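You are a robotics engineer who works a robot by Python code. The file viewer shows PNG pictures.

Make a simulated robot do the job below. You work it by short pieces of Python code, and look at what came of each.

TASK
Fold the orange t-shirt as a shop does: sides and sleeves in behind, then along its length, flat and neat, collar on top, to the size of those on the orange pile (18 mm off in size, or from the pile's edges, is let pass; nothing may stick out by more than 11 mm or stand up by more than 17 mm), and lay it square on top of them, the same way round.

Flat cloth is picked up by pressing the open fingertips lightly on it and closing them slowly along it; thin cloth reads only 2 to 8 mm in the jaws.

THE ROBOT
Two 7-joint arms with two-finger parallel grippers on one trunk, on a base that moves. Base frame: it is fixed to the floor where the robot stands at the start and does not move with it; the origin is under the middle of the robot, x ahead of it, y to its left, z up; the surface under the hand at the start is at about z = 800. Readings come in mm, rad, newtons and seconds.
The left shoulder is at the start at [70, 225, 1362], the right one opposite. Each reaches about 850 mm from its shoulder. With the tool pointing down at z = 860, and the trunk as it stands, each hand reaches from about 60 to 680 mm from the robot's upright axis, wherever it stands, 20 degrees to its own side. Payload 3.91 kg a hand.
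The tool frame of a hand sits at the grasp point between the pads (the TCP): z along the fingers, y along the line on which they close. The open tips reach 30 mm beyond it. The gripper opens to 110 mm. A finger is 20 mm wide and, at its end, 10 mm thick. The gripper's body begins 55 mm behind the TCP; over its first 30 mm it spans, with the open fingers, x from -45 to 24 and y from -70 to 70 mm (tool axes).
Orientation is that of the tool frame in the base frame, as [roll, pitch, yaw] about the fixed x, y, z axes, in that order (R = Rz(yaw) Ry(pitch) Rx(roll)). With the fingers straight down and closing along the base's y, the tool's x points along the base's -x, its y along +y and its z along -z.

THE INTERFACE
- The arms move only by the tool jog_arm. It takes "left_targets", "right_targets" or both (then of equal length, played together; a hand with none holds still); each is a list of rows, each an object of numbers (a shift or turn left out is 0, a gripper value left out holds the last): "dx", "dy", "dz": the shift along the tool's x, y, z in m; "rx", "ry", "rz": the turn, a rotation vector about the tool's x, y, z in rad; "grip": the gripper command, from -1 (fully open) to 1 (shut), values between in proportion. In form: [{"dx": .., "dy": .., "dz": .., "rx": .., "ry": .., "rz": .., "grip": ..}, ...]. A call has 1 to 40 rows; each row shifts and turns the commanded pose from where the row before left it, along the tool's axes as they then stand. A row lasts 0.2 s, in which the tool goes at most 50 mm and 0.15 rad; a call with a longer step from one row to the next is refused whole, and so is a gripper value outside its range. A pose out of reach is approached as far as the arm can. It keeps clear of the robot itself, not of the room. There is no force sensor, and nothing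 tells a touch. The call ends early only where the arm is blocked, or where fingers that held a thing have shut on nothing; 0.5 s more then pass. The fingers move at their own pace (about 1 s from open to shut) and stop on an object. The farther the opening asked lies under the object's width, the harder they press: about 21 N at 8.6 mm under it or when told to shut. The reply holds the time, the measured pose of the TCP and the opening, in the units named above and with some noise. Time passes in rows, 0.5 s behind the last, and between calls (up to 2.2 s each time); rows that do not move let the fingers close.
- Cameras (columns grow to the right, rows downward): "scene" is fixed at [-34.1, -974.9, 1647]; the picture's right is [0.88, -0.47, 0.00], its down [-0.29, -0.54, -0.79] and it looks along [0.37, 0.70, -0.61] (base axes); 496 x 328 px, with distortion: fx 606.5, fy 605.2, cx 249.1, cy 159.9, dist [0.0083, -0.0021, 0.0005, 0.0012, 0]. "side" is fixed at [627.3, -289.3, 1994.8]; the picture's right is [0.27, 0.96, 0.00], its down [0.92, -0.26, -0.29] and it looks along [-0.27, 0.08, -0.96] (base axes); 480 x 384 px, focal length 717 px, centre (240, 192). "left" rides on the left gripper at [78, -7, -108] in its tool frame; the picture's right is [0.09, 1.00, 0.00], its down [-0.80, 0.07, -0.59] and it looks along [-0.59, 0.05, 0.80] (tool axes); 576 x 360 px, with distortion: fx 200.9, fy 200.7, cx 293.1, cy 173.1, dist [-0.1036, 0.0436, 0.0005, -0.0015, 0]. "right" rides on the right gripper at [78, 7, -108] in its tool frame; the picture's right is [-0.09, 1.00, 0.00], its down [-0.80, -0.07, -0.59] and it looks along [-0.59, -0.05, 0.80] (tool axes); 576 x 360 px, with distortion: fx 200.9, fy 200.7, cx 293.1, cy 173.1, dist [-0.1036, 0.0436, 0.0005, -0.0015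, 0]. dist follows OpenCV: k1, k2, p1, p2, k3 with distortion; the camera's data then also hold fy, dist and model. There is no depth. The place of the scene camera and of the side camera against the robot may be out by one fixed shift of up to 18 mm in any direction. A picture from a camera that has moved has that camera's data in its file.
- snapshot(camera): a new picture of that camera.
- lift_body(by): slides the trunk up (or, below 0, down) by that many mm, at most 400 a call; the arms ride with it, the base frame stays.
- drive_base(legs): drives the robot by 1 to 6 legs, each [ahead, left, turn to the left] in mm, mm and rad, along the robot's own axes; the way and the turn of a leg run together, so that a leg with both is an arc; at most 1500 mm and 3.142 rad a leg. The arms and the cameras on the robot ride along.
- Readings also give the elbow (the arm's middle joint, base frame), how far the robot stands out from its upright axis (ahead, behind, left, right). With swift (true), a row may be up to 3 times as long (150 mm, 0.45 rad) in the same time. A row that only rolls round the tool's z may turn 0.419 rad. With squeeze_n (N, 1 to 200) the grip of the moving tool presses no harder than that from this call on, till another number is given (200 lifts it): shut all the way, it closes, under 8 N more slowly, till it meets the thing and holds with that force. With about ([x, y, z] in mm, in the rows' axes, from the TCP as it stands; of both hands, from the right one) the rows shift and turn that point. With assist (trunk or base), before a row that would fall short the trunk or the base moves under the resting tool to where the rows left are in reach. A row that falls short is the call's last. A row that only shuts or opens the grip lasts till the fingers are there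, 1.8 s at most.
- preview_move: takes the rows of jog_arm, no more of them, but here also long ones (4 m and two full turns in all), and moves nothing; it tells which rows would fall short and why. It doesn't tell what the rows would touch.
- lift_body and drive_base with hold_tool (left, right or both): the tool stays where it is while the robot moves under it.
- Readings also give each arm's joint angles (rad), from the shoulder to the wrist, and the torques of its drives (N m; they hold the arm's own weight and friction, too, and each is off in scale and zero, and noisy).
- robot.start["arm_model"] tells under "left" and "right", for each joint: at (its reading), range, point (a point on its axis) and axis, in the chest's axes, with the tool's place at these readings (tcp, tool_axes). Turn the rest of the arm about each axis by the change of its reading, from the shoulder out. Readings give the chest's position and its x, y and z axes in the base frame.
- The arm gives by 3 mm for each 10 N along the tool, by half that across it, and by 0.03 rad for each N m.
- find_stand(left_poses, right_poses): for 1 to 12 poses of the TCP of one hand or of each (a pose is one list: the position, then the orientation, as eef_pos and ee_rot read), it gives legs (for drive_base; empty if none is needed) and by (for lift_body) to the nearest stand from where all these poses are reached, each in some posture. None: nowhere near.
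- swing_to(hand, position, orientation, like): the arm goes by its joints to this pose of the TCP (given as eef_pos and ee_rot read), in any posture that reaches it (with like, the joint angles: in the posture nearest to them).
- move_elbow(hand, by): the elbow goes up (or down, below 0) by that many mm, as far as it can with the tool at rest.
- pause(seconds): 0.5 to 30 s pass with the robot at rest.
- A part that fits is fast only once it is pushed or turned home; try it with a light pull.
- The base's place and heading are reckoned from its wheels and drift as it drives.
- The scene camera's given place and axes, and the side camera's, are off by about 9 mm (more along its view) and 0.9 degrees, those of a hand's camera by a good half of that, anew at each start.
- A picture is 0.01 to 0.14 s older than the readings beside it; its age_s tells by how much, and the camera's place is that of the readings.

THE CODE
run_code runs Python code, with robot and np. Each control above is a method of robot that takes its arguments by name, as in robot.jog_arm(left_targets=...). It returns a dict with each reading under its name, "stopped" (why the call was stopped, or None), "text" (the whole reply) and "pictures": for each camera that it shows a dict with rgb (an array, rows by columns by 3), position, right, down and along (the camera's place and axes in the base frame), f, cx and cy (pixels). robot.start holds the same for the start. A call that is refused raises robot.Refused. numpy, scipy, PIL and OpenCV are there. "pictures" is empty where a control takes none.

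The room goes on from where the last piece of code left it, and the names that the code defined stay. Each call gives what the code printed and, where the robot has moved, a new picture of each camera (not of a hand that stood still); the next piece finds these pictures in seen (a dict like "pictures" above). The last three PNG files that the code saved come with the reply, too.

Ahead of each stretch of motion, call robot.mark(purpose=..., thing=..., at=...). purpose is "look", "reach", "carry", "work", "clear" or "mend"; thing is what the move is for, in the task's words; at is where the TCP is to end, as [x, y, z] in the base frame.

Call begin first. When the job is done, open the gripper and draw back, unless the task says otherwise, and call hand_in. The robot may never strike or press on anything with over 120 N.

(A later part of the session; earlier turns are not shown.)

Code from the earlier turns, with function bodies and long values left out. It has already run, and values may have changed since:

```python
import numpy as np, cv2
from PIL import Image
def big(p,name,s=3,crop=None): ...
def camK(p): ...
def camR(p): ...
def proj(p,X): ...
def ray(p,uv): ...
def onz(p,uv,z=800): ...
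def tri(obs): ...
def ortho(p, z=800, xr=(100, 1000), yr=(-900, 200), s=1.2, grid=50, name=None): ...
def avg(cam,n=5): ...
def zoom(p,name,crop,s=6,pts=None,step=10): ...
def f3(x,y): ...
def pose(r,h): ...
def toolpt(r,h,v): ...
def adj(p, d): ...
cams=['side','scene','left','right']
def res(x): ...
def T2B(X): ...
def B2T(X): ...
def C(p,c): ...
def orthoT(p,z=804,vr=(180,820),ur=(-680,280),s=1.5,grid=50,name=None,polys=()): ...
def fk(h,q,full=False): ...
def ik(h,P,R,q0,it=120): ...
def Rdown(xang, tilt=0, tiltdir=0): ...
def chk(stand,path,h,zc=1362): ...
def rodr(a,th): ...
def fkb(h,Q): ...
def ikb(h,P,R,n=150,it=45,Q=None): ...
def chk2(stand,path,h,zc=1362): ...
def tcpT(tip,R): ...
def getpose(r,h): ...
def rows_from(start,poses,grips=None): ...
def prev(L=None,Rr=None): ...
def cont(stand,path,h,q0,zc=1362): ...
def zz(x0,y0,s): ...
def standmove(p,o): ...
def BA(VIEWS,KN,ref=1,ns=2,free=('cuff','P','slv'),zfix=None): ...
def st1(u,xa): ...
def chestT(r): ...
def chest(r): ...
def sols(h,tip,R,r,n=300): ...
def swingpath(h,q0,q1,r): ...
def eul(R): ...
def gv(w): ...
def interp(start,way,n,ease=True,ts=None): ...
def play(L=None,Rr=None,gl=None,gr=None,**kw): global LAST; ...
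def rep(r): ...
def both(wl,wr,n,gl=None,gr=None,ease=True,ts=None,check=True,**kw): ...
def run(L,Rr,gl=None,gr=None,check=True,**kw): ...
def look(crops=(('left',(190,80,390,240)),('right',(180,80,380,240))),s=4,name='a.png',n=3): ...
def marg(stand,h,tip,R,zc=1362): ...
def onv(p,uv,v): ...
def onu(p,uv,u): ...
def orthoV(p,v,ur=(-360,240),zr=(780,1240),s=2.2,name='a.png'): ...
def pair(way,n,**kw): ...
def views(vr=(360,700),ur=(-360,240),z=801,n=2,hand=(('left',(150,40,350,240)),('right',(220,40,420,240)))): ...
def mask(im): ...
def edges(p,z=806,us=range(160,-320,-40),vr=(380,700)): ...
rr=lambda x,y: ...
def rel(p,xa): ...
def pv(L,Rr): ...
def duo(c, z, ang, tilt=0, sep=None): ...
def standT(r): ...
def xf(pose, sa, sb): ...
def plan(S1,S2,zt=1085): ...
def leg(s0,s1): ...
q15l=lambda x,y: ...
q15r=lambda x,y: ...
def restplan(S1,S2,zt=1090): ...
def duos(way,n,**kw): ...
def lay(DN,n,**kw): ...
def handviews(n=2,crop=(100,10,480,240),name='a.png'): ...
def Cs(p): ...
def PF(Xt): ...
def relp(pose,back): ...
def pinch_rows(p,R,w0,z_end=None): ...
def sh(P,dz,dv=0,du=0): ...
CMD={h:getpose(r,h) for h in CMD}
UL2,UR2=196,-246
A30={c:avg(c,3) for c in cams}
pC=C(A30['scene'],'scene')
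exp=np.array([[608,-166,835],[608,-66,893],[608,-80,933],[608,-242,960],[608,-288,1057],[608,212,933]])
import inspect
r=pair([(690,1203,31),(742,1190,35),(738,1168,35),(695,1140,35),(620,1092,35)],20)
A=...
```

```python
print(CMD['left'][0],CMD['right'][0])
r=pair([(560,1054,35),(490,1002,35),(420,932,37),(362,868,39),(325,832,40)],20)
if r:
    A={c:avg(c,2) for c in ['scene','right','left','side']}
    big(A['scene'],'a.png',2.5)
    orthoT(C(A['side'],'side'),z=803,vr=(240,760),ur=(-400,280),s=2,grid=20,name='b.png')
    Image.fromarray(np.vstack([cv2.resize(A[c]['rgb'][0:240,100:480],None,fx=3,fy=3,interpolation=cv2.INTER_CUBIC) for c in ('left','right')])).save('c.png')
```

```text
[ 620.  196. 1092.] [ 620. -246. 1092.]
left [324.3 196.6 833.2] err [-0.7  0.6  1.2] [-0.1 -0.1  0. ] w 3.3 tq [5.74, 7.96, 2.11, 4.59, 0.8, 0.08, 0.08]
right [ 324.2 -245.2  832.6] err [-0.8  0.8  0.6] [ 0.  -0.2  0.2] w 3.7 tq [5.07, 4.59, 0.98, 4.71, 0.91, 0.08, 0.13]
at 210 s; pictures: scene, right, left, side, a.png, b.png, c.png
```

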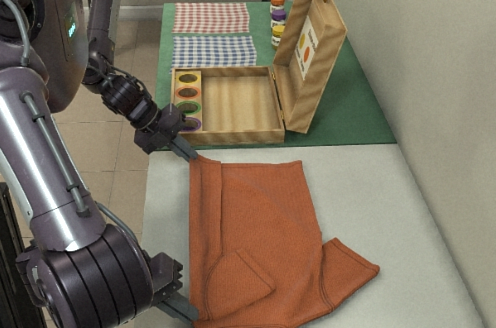

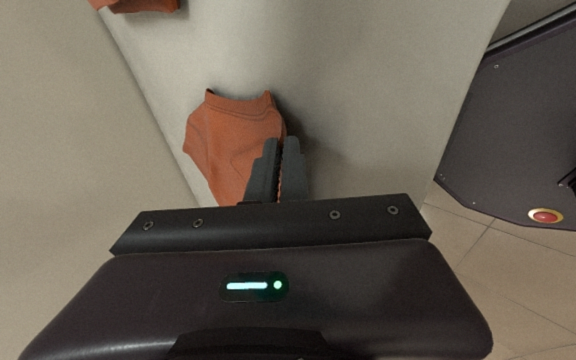

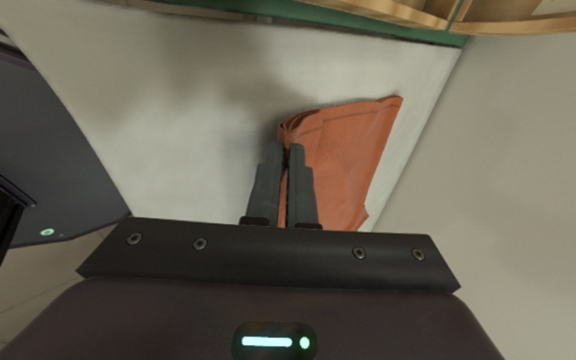

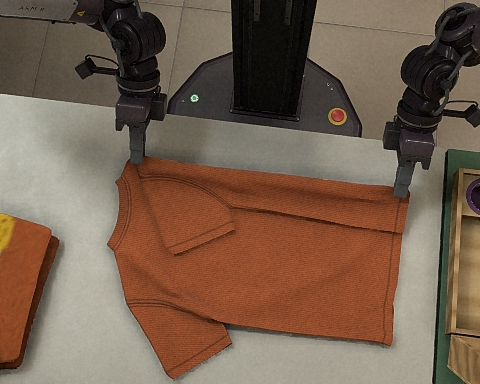

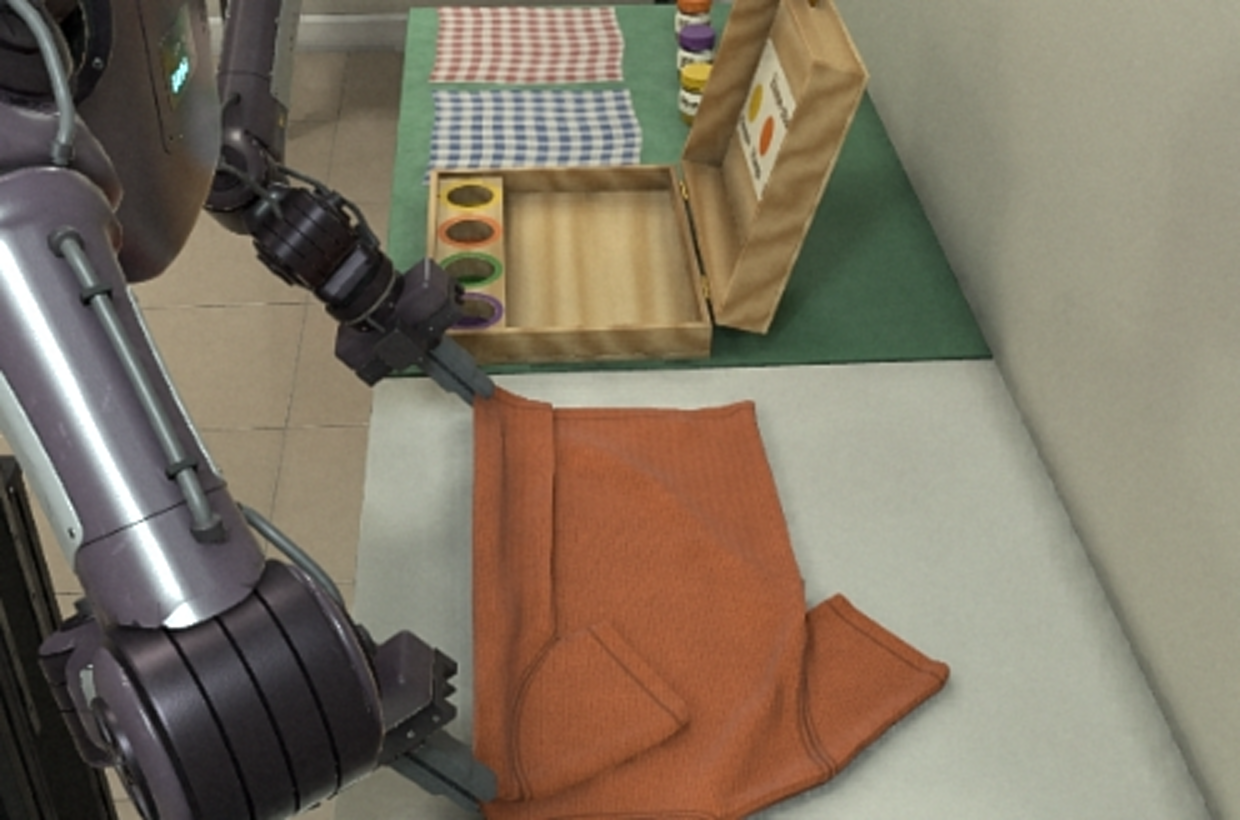

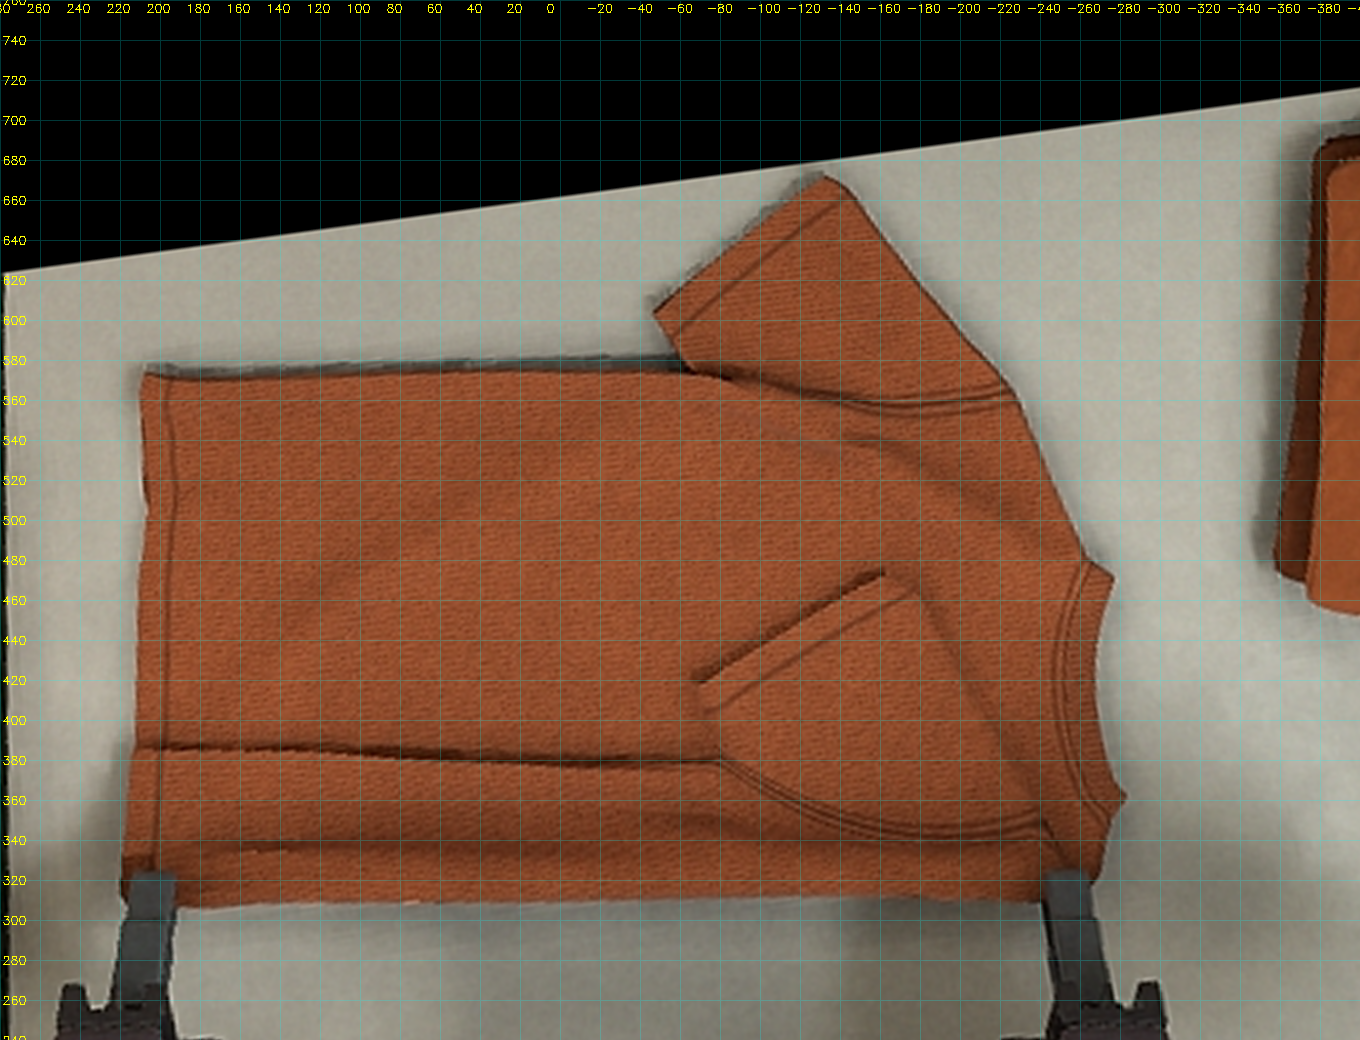

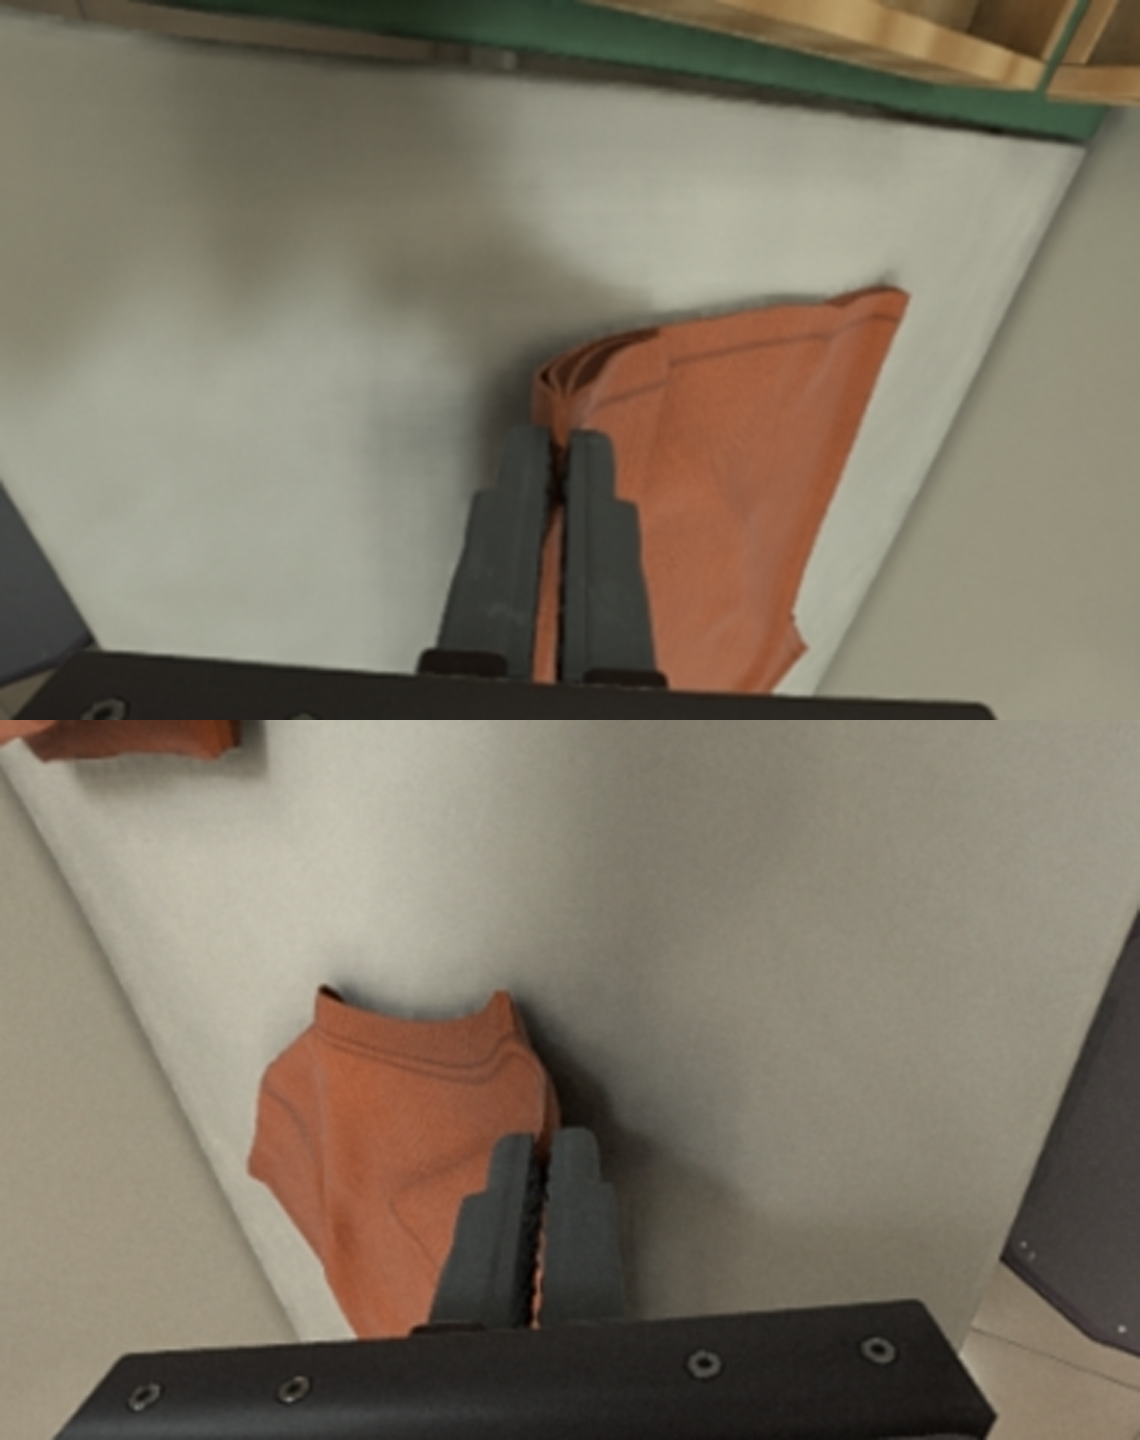

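```python
r=pair([(315,821,43),(309,814,44)],5)
robot.mark(purpose='clear',thing='orange t-shirt: let go of the first side fold',at=[float(x) for x in T2B(np.array([275,196,880.]))])
Ls=[];Rs=[]
for (v,z,t) in [(309,814.5,44),(309,815.5,44),(308,816,44),(305,816.5,44),(297,817.5,44),(287,820,44),(281,830,42),(281,846,38),(287,864,33)]:
    Ls.append((np.array([v,UL2,z],float),Rdown(90,t)));Rs.append((np.array([v,UR2,z],float),Rdown(270,t)))
g=[10,16,18,18,18,18,20,24,28]
r=run(Ls,Rs,g,g)
if r:
    A={c:avg(c,3) for c in ['scene','right','left','side']}
    big(A['scene'],'a.png',3.5,(140,120,440,328))
    orthoT(C(A['side'],'side'),z=803,vr=(240,720),ur=(-400,280),s=2,grid=20,name='b.png')
    Image.fromarray(np.vstack([cv2.resize(A[c]['rgb'][0:240,100:480],None,fx=3,fy=3,interpolation=cv2.INTER_CUBIC) for c in ('left','right')])).save('c.png')
```

```text
left [308.1 197.2 815. ] err [-0.9  1.2  1. ] [-0.2  0.  -0.2] w 3.3 tq [4.09, 6.77, 1.88, 4.15, 0.94, 0.22, 0.15]
right [ 307.4 -245.6  814.6] err [-1.6  0.4  0.6] [-0.  -0.3 -0.1] w 3.7 tq [3.17, 5.13, 0.89, 4.28, 0.99, 0.3, 0.09]
left [287.  197.4 864.8] err [-0.   1.4  0.8] [-0.2 -0.1 -0.1] w 28.1 tq [2.88, 8.31, 1.82, 4.71, 0.79, 0.33, 0.02]
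right [ 286.2 -245.3  864.4] err [-0.8  0.7  0.4] [ 0.1 -0.1 -0.1] w 28.1 tq [2.43, 6.77, 1.23, 5.63, 0.69, 0.28, -0.01]
at 215 s; pictures: scene, right, left, side, a.png, b.png, c.png
```

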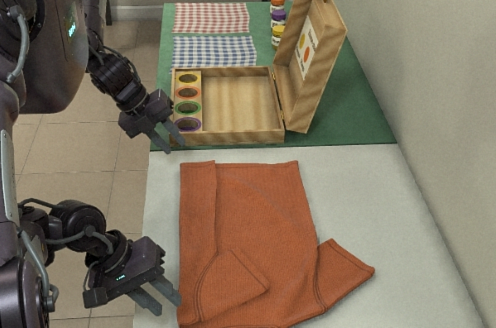

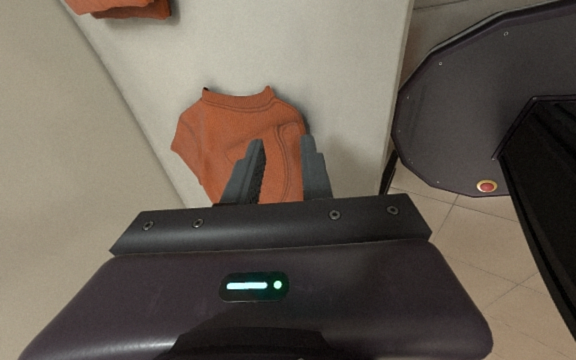

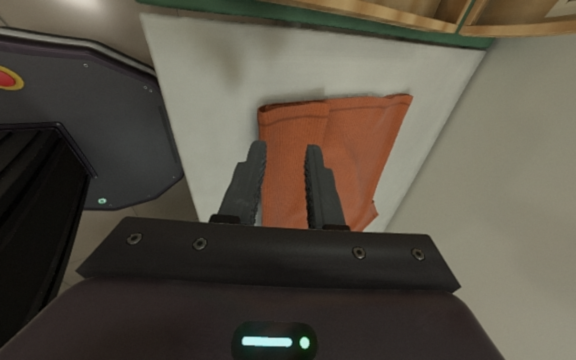

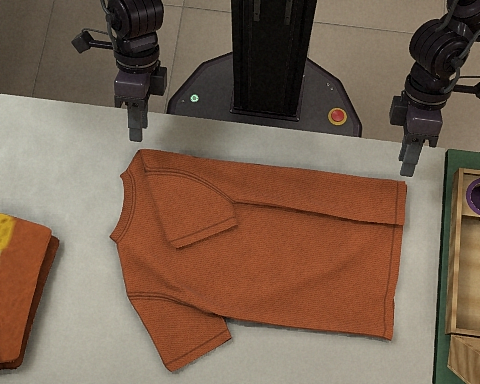

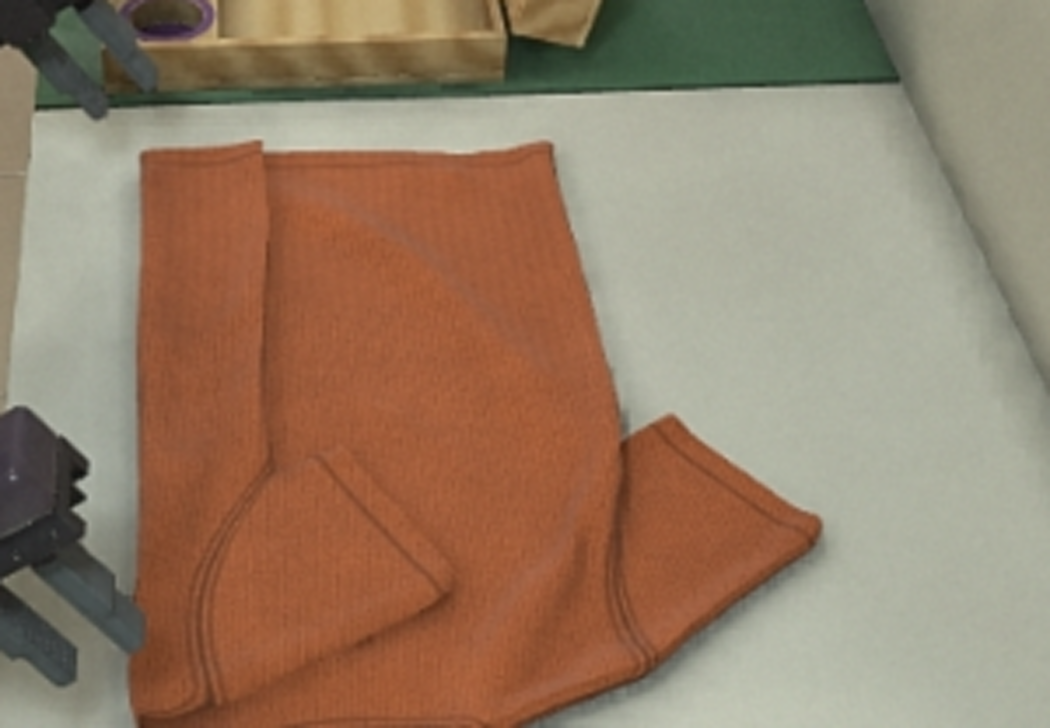

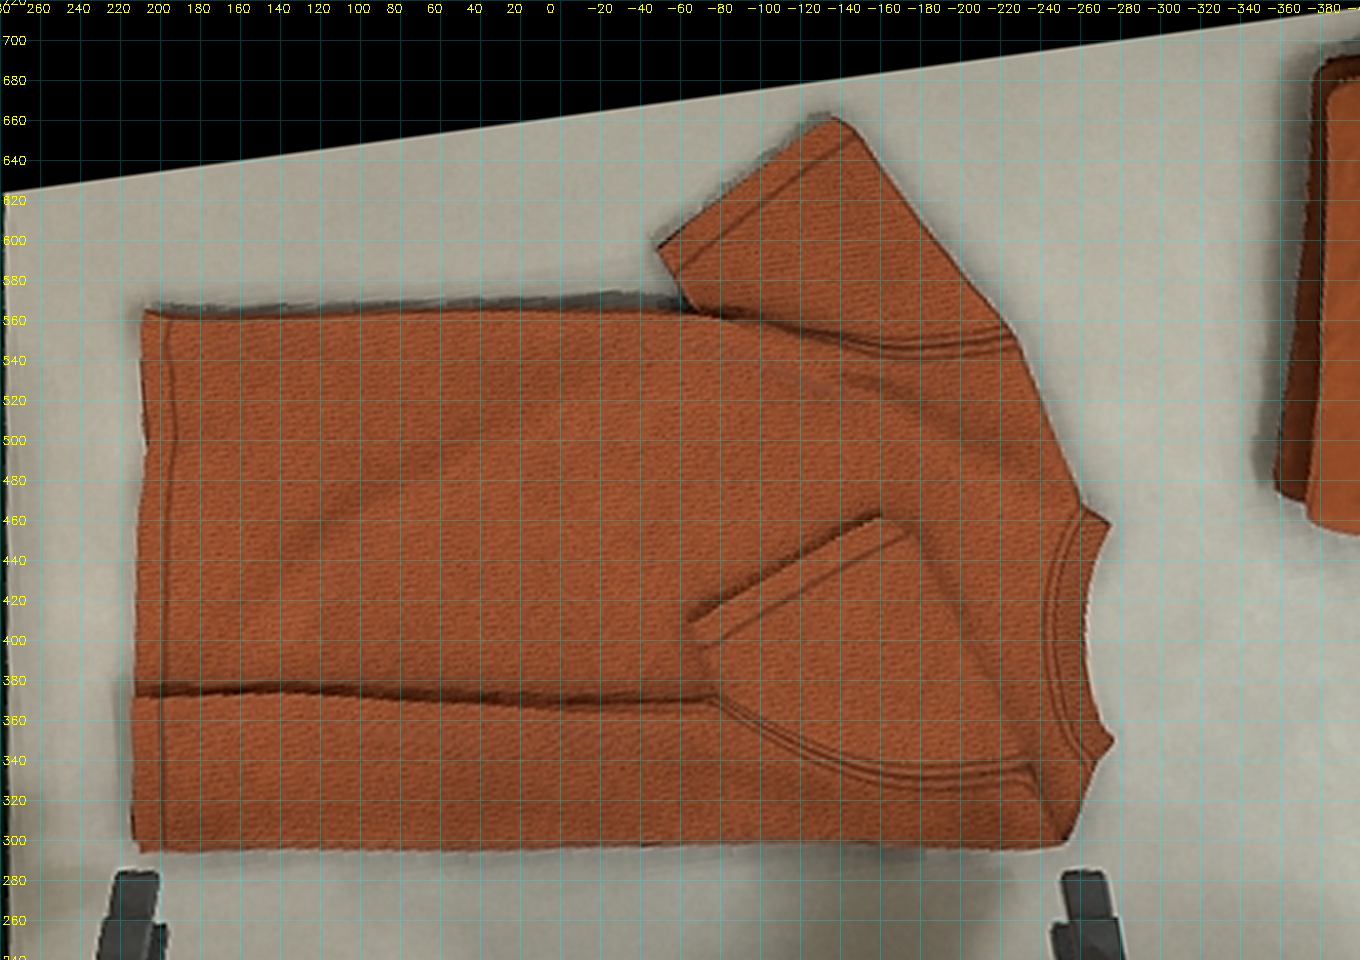

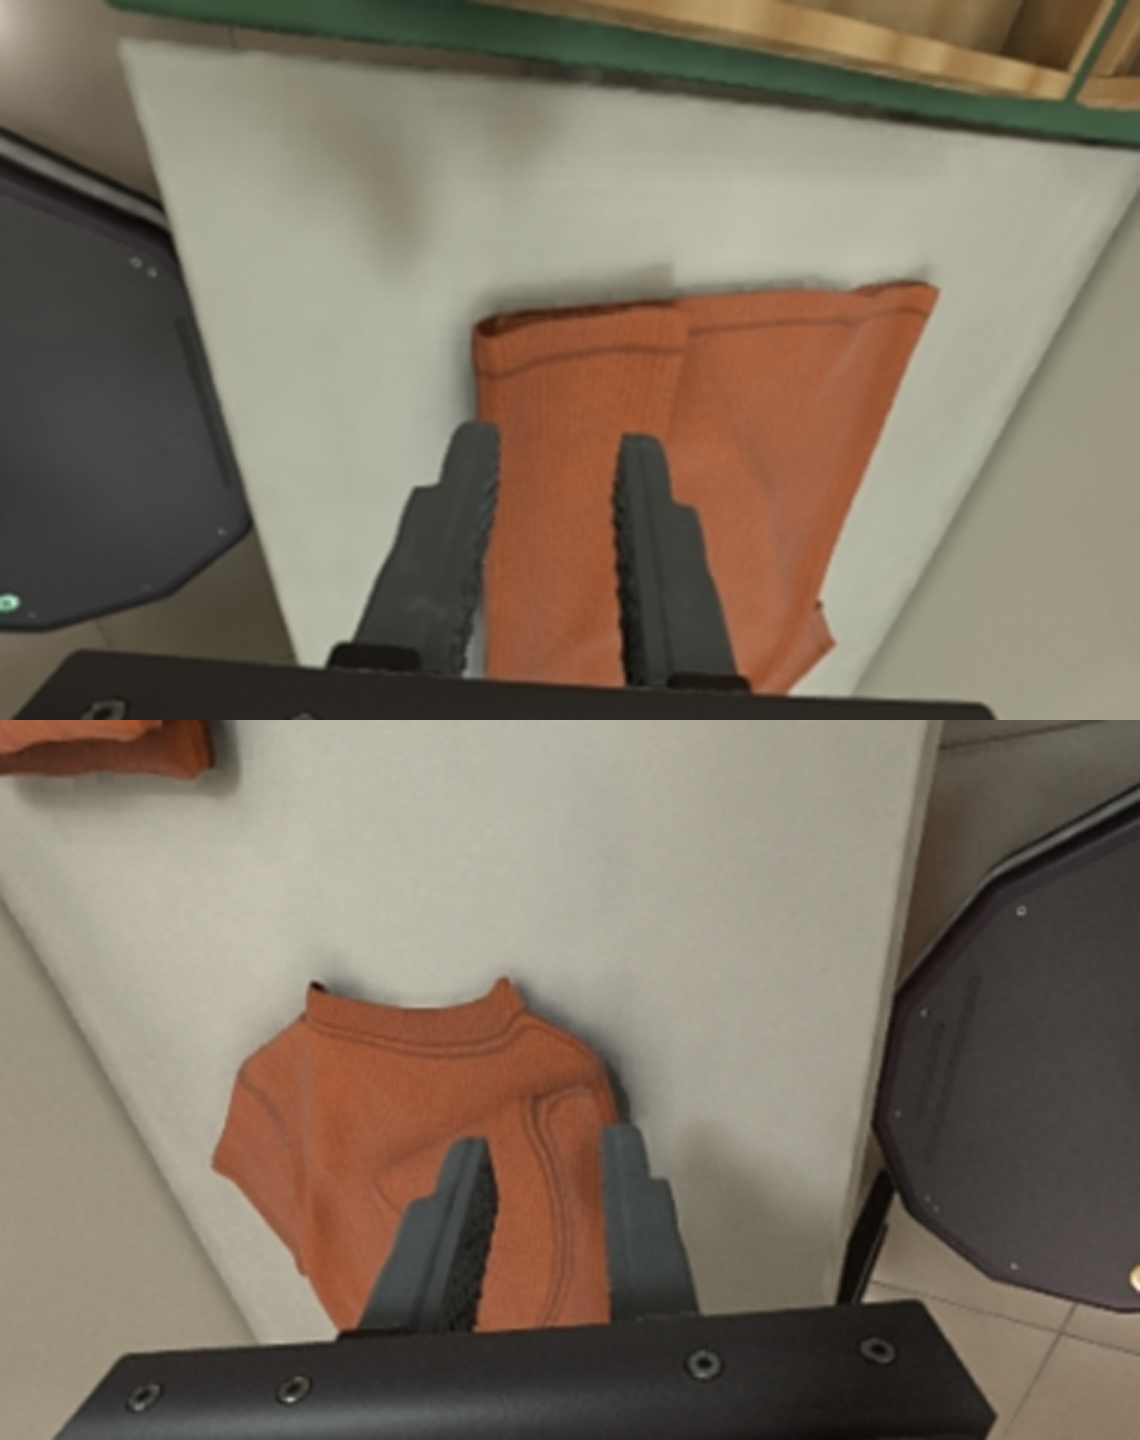

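```python
S=C(A['scene'],'scene');Sd=C(A['side'],'side')
zoom(S,'a.png',(160,0,360,170),s=6)
zoom(Sd,'b.png',(380,130,480,384),s=4)
big(A['left'],'c.png',2.4)
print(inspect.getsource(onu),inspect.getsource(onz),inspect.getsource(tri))
```

```text
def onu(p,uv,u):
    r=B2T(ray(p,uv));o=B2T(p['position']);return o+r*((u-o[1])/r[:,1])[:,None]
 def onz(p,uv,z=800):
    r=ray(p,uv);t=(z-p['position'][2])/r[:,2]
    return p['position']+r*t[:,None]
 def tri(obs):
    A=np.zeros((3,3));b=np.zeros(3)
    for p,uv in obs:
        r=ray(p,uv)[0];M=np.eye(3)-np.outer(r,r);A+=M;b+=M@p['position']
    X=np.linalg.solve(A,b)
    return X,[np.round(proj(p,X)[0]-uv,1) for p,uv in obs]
at 215 s; pictures: a.png, b.png, c.png
```

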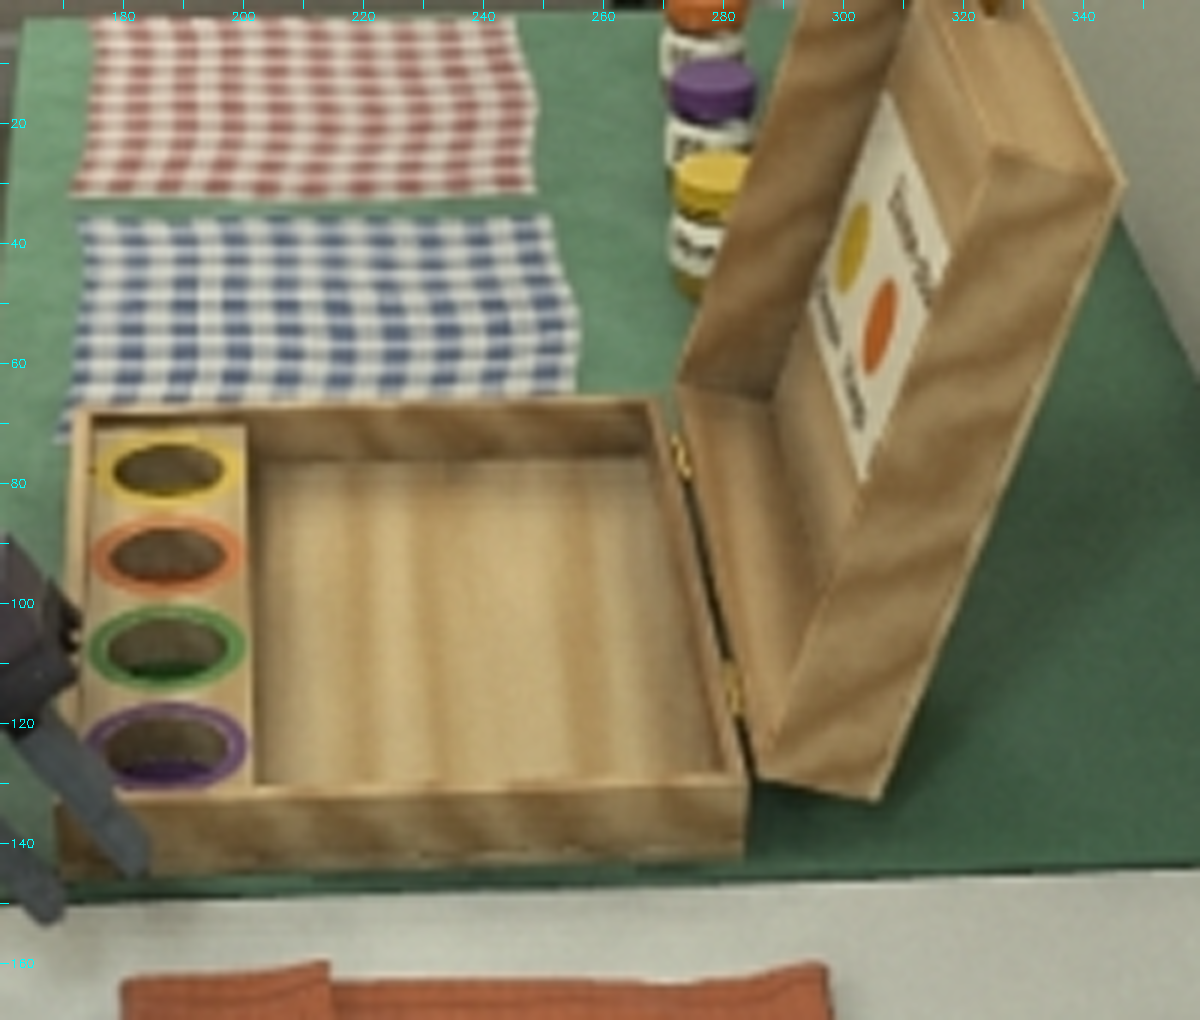

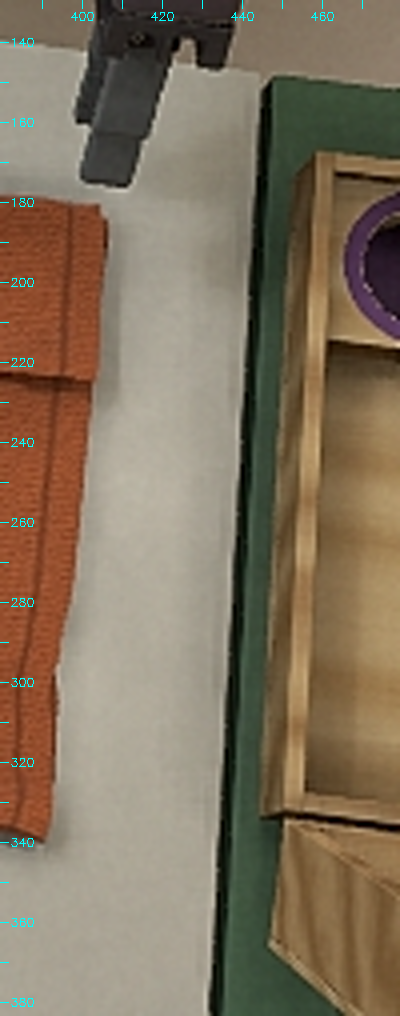

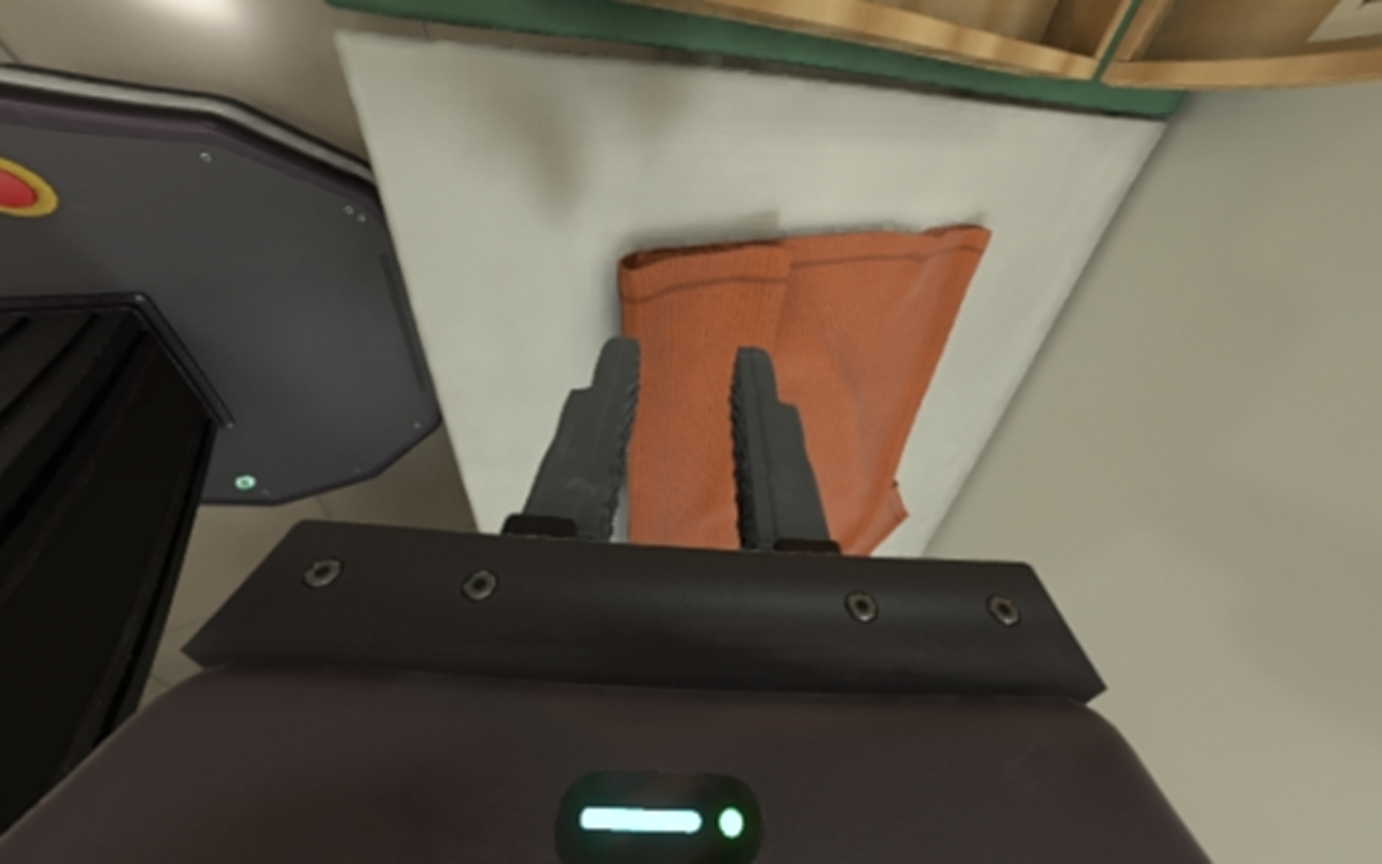

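```python
z1=zz(160,0,6);z2=zz(380,130,4)
for nm,a,b in [('box far top corner',z1(748,778),z2(284,815)),('lid low back corner',z1(880,798),z2(268,944)),('lid low front',z1(760,778),z2(284,822))]:
    X,e=tri([(S,a),(Sd,b)]);print(nm,B2T(X).round(0),e)
print(onu(S,np.array([z1(760,778),z1(997,148),z1(1128,182)]),298).round(0))
print(r['text'][-900:])
```

```text
box far top corner [544. 295. 836.] [array([0.6, 0.2]), array([ 0.3, -0.8])]
lid low back corner [595. 294. 826.] [array([-0.2, -0.1]), array([-0.1,  0.4])]
lid low front [547. 295. 836.] [array([0.1, 0. ]), array([ 0.1, -0.2])]
[[ 548.  298.  834.]
 [ 618.  298. 1102.]
 [ 667.  298. 1088.]]
, 73.2, 889.9]
left_ee_rot: [2.564, 0.003, 1.159]
left_grip_width: 28.1
left_joint angles: [0.443, 1.304, -2.037, 2.234, 0.874, -0.768, -0.543]
left_joint torques: [2.88, 8.31, 1.82, 4.71, 0.79, 0.33, 0.02]
left_elbow: [310.0, 359.0, 1271.0]
right_eef_pos: [149.6, -332.6, 889.5]
right_ee_rot: [-2.564, 0.002, -1.983]
right_grip_width: 28.1
right_joint angles: [0.363, 1.042, -1.986, 2.208, 1.119, -0.93, -0.789]
right_joint torques: [2.43, 6.77, 1.23, 5.63, 0.69, 0.28, -0.01]
right_elbow: [-72.0, -549.0, 1203.0]
left joints allow a turn about the tool's z of: [2.443, -3.491]
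right joints allow a turn about the tool's z of: [4.014, -2.443]
trunk travel left (down, up): [-858.0, 82.0]
robot x, y, heading: [4.9, -63.7, -0.42]
stands out: [270.0, 260.0, 580.0, 550.0]
chest position: [11.4, -66.0, 1362.3]
chest axes: [[0.9143, -0.4051, -0.0018], [0.4051, 0.9143, -0.0002], [0.0017, -0.0006, 1.0]]
at 215 s; pictures: none, as the robot has not moved
```

```python
PL=np.array([540,182,800.4]);PR=np.array([636,-137,800.4])
robot.mark(purpose='reach',thing='orange t-shirt: far hem corner and far sleeve tip',at=[float(x) for x in T2B(PR+[0,0,30])])
wl=[([400,188,880],Rdown(90,16)),([520,182,850],Rdown(90,2)),(PL+[0,0,16],Rdown(90,0))]
wr=[([450,-195,885],Rdown(270,16)),([612,-143,852],Rdown(270,2)),(PR+[0,0,16],Rdown(270,0))]
L=interp(CMD['left'],wl,14);Rr=interp(CMD['right'],wr,14)
for dz in (9,4,1,0):
    L.append((PL+[0,0,dz],Rdown(90,0)));Rr.append((PR+[0,0,dz],Rdown(270,0)))
r=run(L,Rr,[31]*18,[32]*18)
if r:
    A=handviews(2,(190,60,390,220))
    big(A['side'],'b.png',2.5)
```

```text
left [539.7 183.7 802.1] err [-0.3  1.7  1.7] [-0.1 -0.1  0.1] w 31.1 tq [22.72, 1.95, 5.69, 1.47, -0.08, -0.1, 0.06]
right [ 637.9 -135.   802.8] err [1.9 2.  2.4] [-0.2 -0.4 -0. ] w 32.2 tq [15.06, -1.72, 0.69, 3.93, 0.16, -0.08, 0.0]
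at 219 s; pictures: scene, right, left, side, a.png, b.png
```

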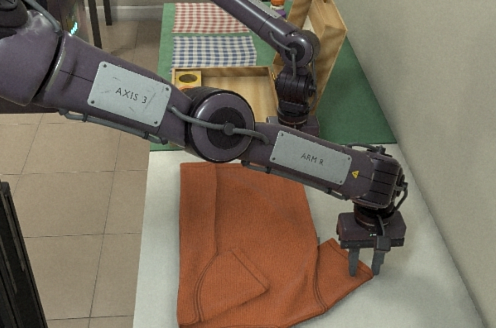

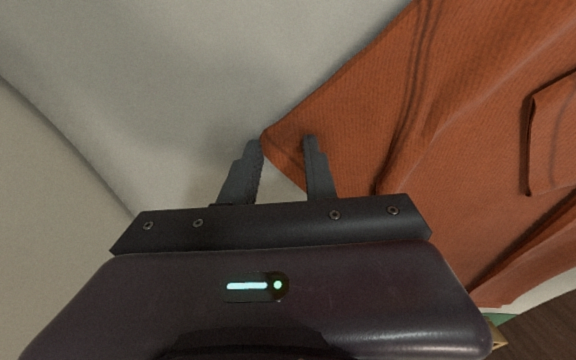

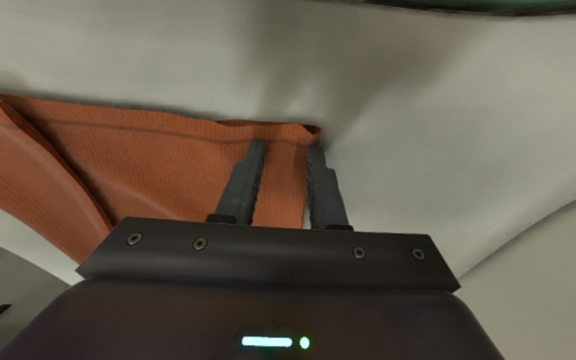

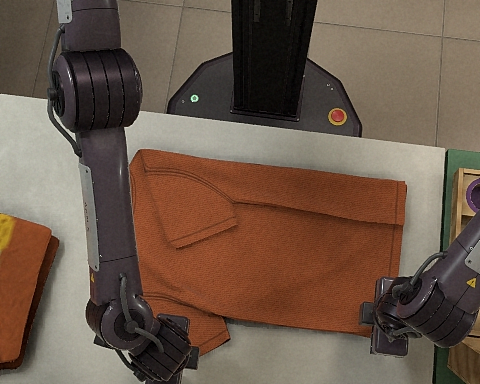

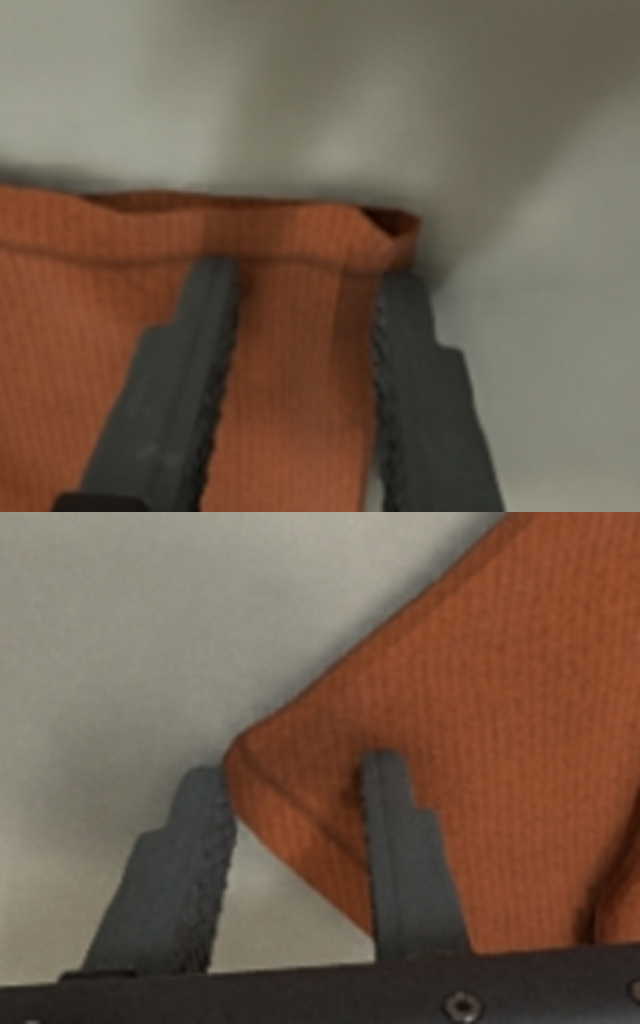

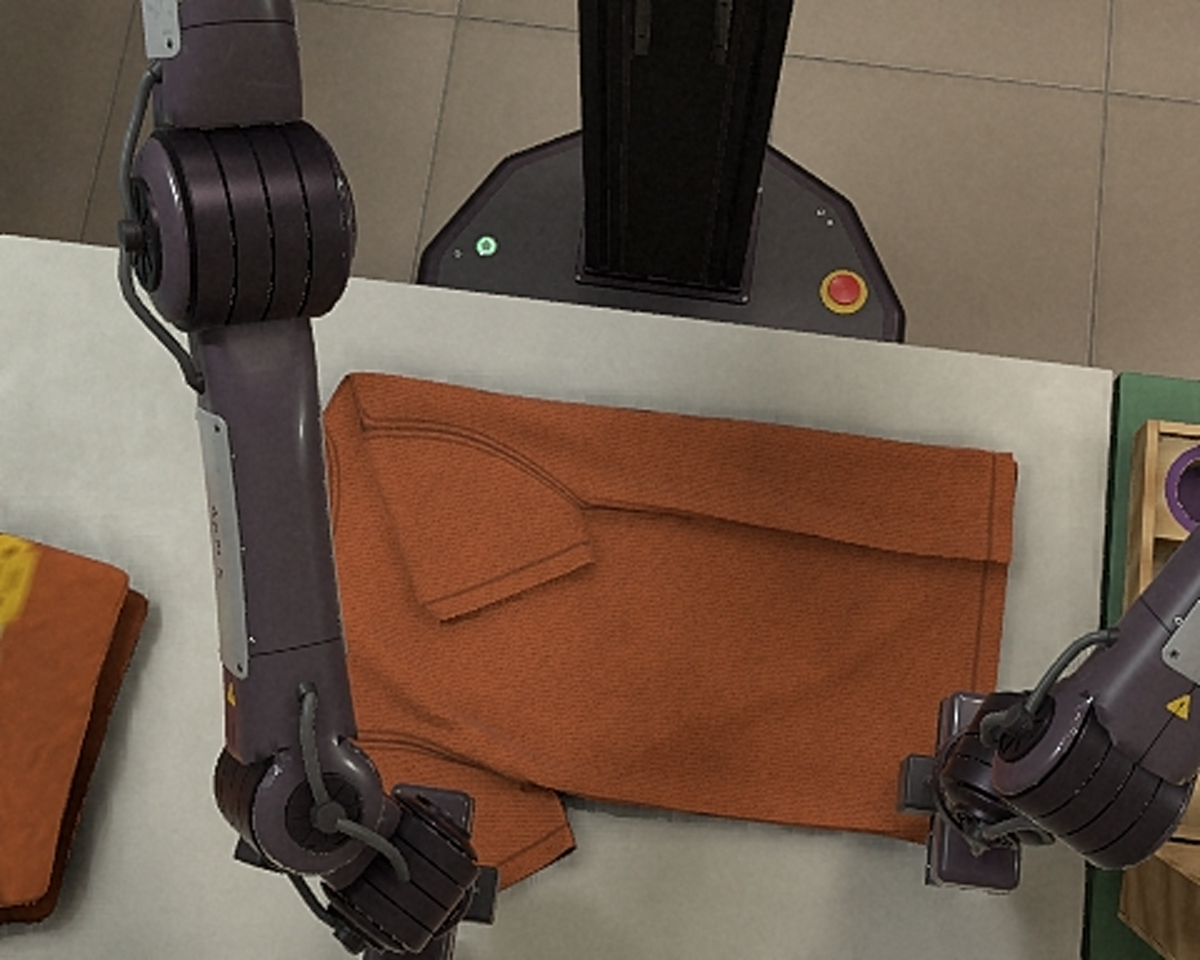

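```python
robot.mark(purpose='work',thing='orange t-shirt: fold the far side and sleeve in',at=[float(x) for x in T2B(np.array([355,-160,845.]))])
g=[28,24,20,16,12,6,0,0];sh=[0,-1.5,-3.5,-5.5,-7.5,-9.5,-12,-13]
L=[(PL+[s,0,-.05*i],Rdown(90,0)) for i,s in enumerate(sh)];Rr=[(PR+[s,0,-.05*i],Rdown(270,0)) for i,s in enumerate(sh)]
L.append(L[-1]);Rr.append(Rr[-1]);g.append(0)
for a,b in [([0,0,3],[0,0,4]),([-1,0,9],[0,-3,14]),([-3,0,15],[-2,-8,30])]:
    L.append((L[7][0]+a,Rdown(90,0)));Rr.append((Rr[7][0]+b,Rdown(270,0)));g.append(0)
r=run(L,Rr,g,g)
if r:
    A=handviews(2,(190,60,390,220))
    big(avg('scene',2),'b.png',3.5,(140,120,440,328))
```

```text
left [523.7 183.5 816.3] err [-0.3  1.5  1.3] [ 0.  -0.3  0. ] w 3.3 tq [23.25, 2.57, 6.33, 1.7, -0.18, -0.22, 0.14]
right [ 620.3 -145.   831.7] err [-0.7  0.   1.7] [-0.3 -0.3 -0.2] w 2.6 tq [16.66, -2.21, 1.97, 5.85, 0.12, -0.06, 0.03]
at 223 s; pictures: scene, right, left, side, a.png, b.png
```

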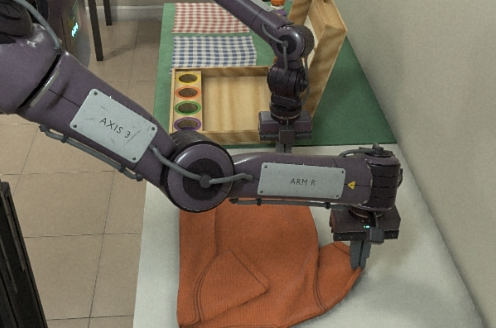

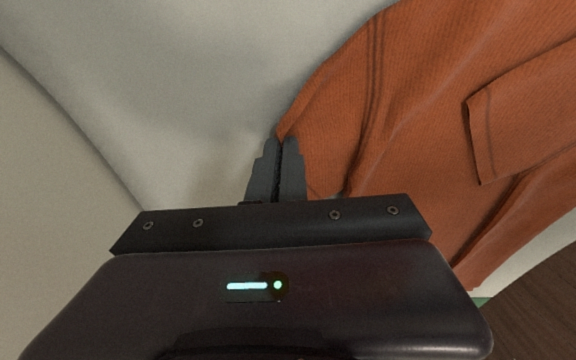

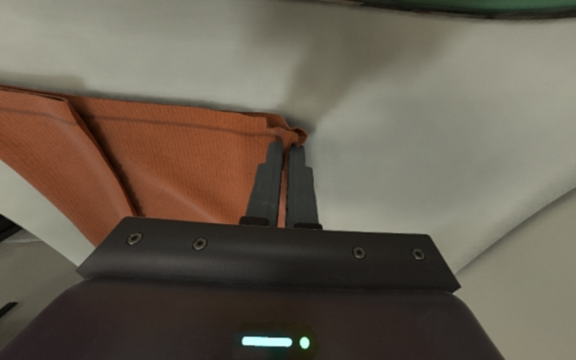

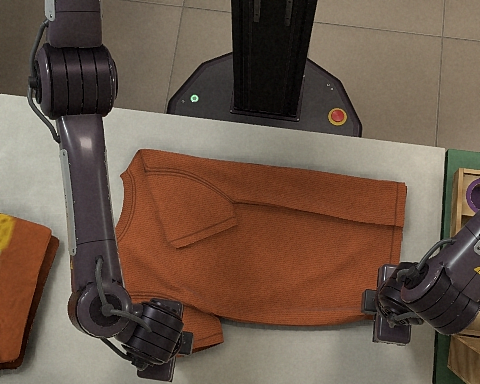

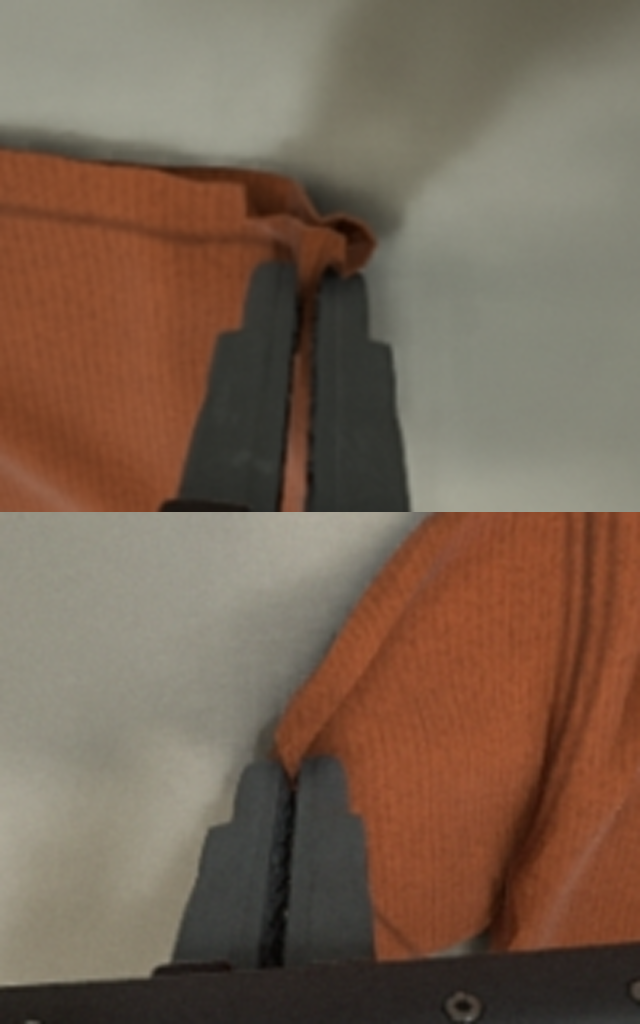

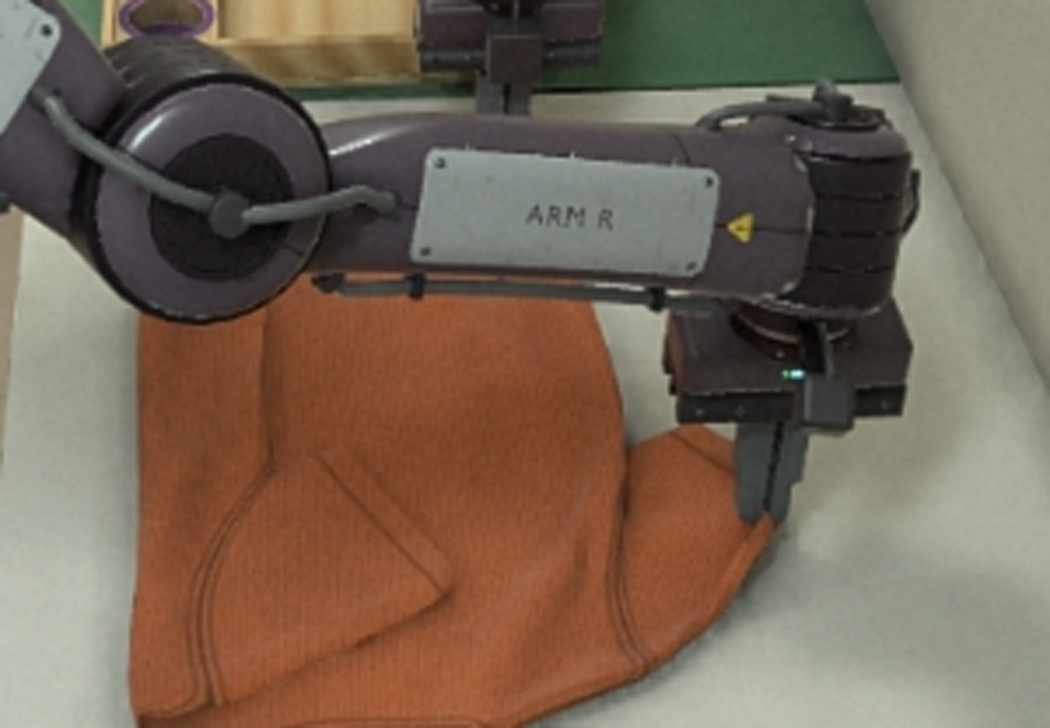

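```python
wr=[([596,-156,884],Rdown(270,0)),([552,-160,919],Rdown(270,3)),([490,-160,931],Rdown(270,13)),([430,-160,915],Rdown(270,25)),([385,-160,880],Rdown(270,35)),([362,-160,848],Rdown(270,41))]
wl=[([517,183,824],Rdown(90,0)),([505,184,832],Rdown(90,3)),([491,184,836],Rdown(90,13)),([479,184,835],Rdown(90,25)),([471,184,830],Rdown(90,35)),([466,184,825],Rdown(90,41))]
r=both(wl,wr,20,ts=[0,1,2,3,4,5,5.7])
if r:
    A={c:avg(c,3) for c in ['scene','right','left','side']}
    big(A['scene'],'a.png',3.5,(140,120,440,328))
    orthoT(C(A['side'],'side'),z=806,vr=(240,620),ur=(-340,260),s=2.2,grid=20,name='b.png')
    Image.fromarray(np.vstack([cv2.resize(A[c]['rgb'][40:240,130:450],None,fx=3.4,fy=3.4,interpolation=cv2.INTER_CUBIC) for c in ('left','right')])).save('c.png')
```

```text
left [465.5 185.2 826.9] err [-0.5  1.2  1.9] [ 0.1 -0.2  0.1] w 3.3 tq [12.6, 6.37, 5.05, 3.8, 0.92, -0.09, 0.09]
right [ 360.7 -159.8  848.2] err [-1.3  0.2  0.2] [-0.2 -0.   0.2] w 2.6 tq [2.52, 1.98, 1.95, 6.89, 0.46, 0.52, 0.02]
at 230 s; pictures: scene, right, left, side, a.png, b.png, c.png
```

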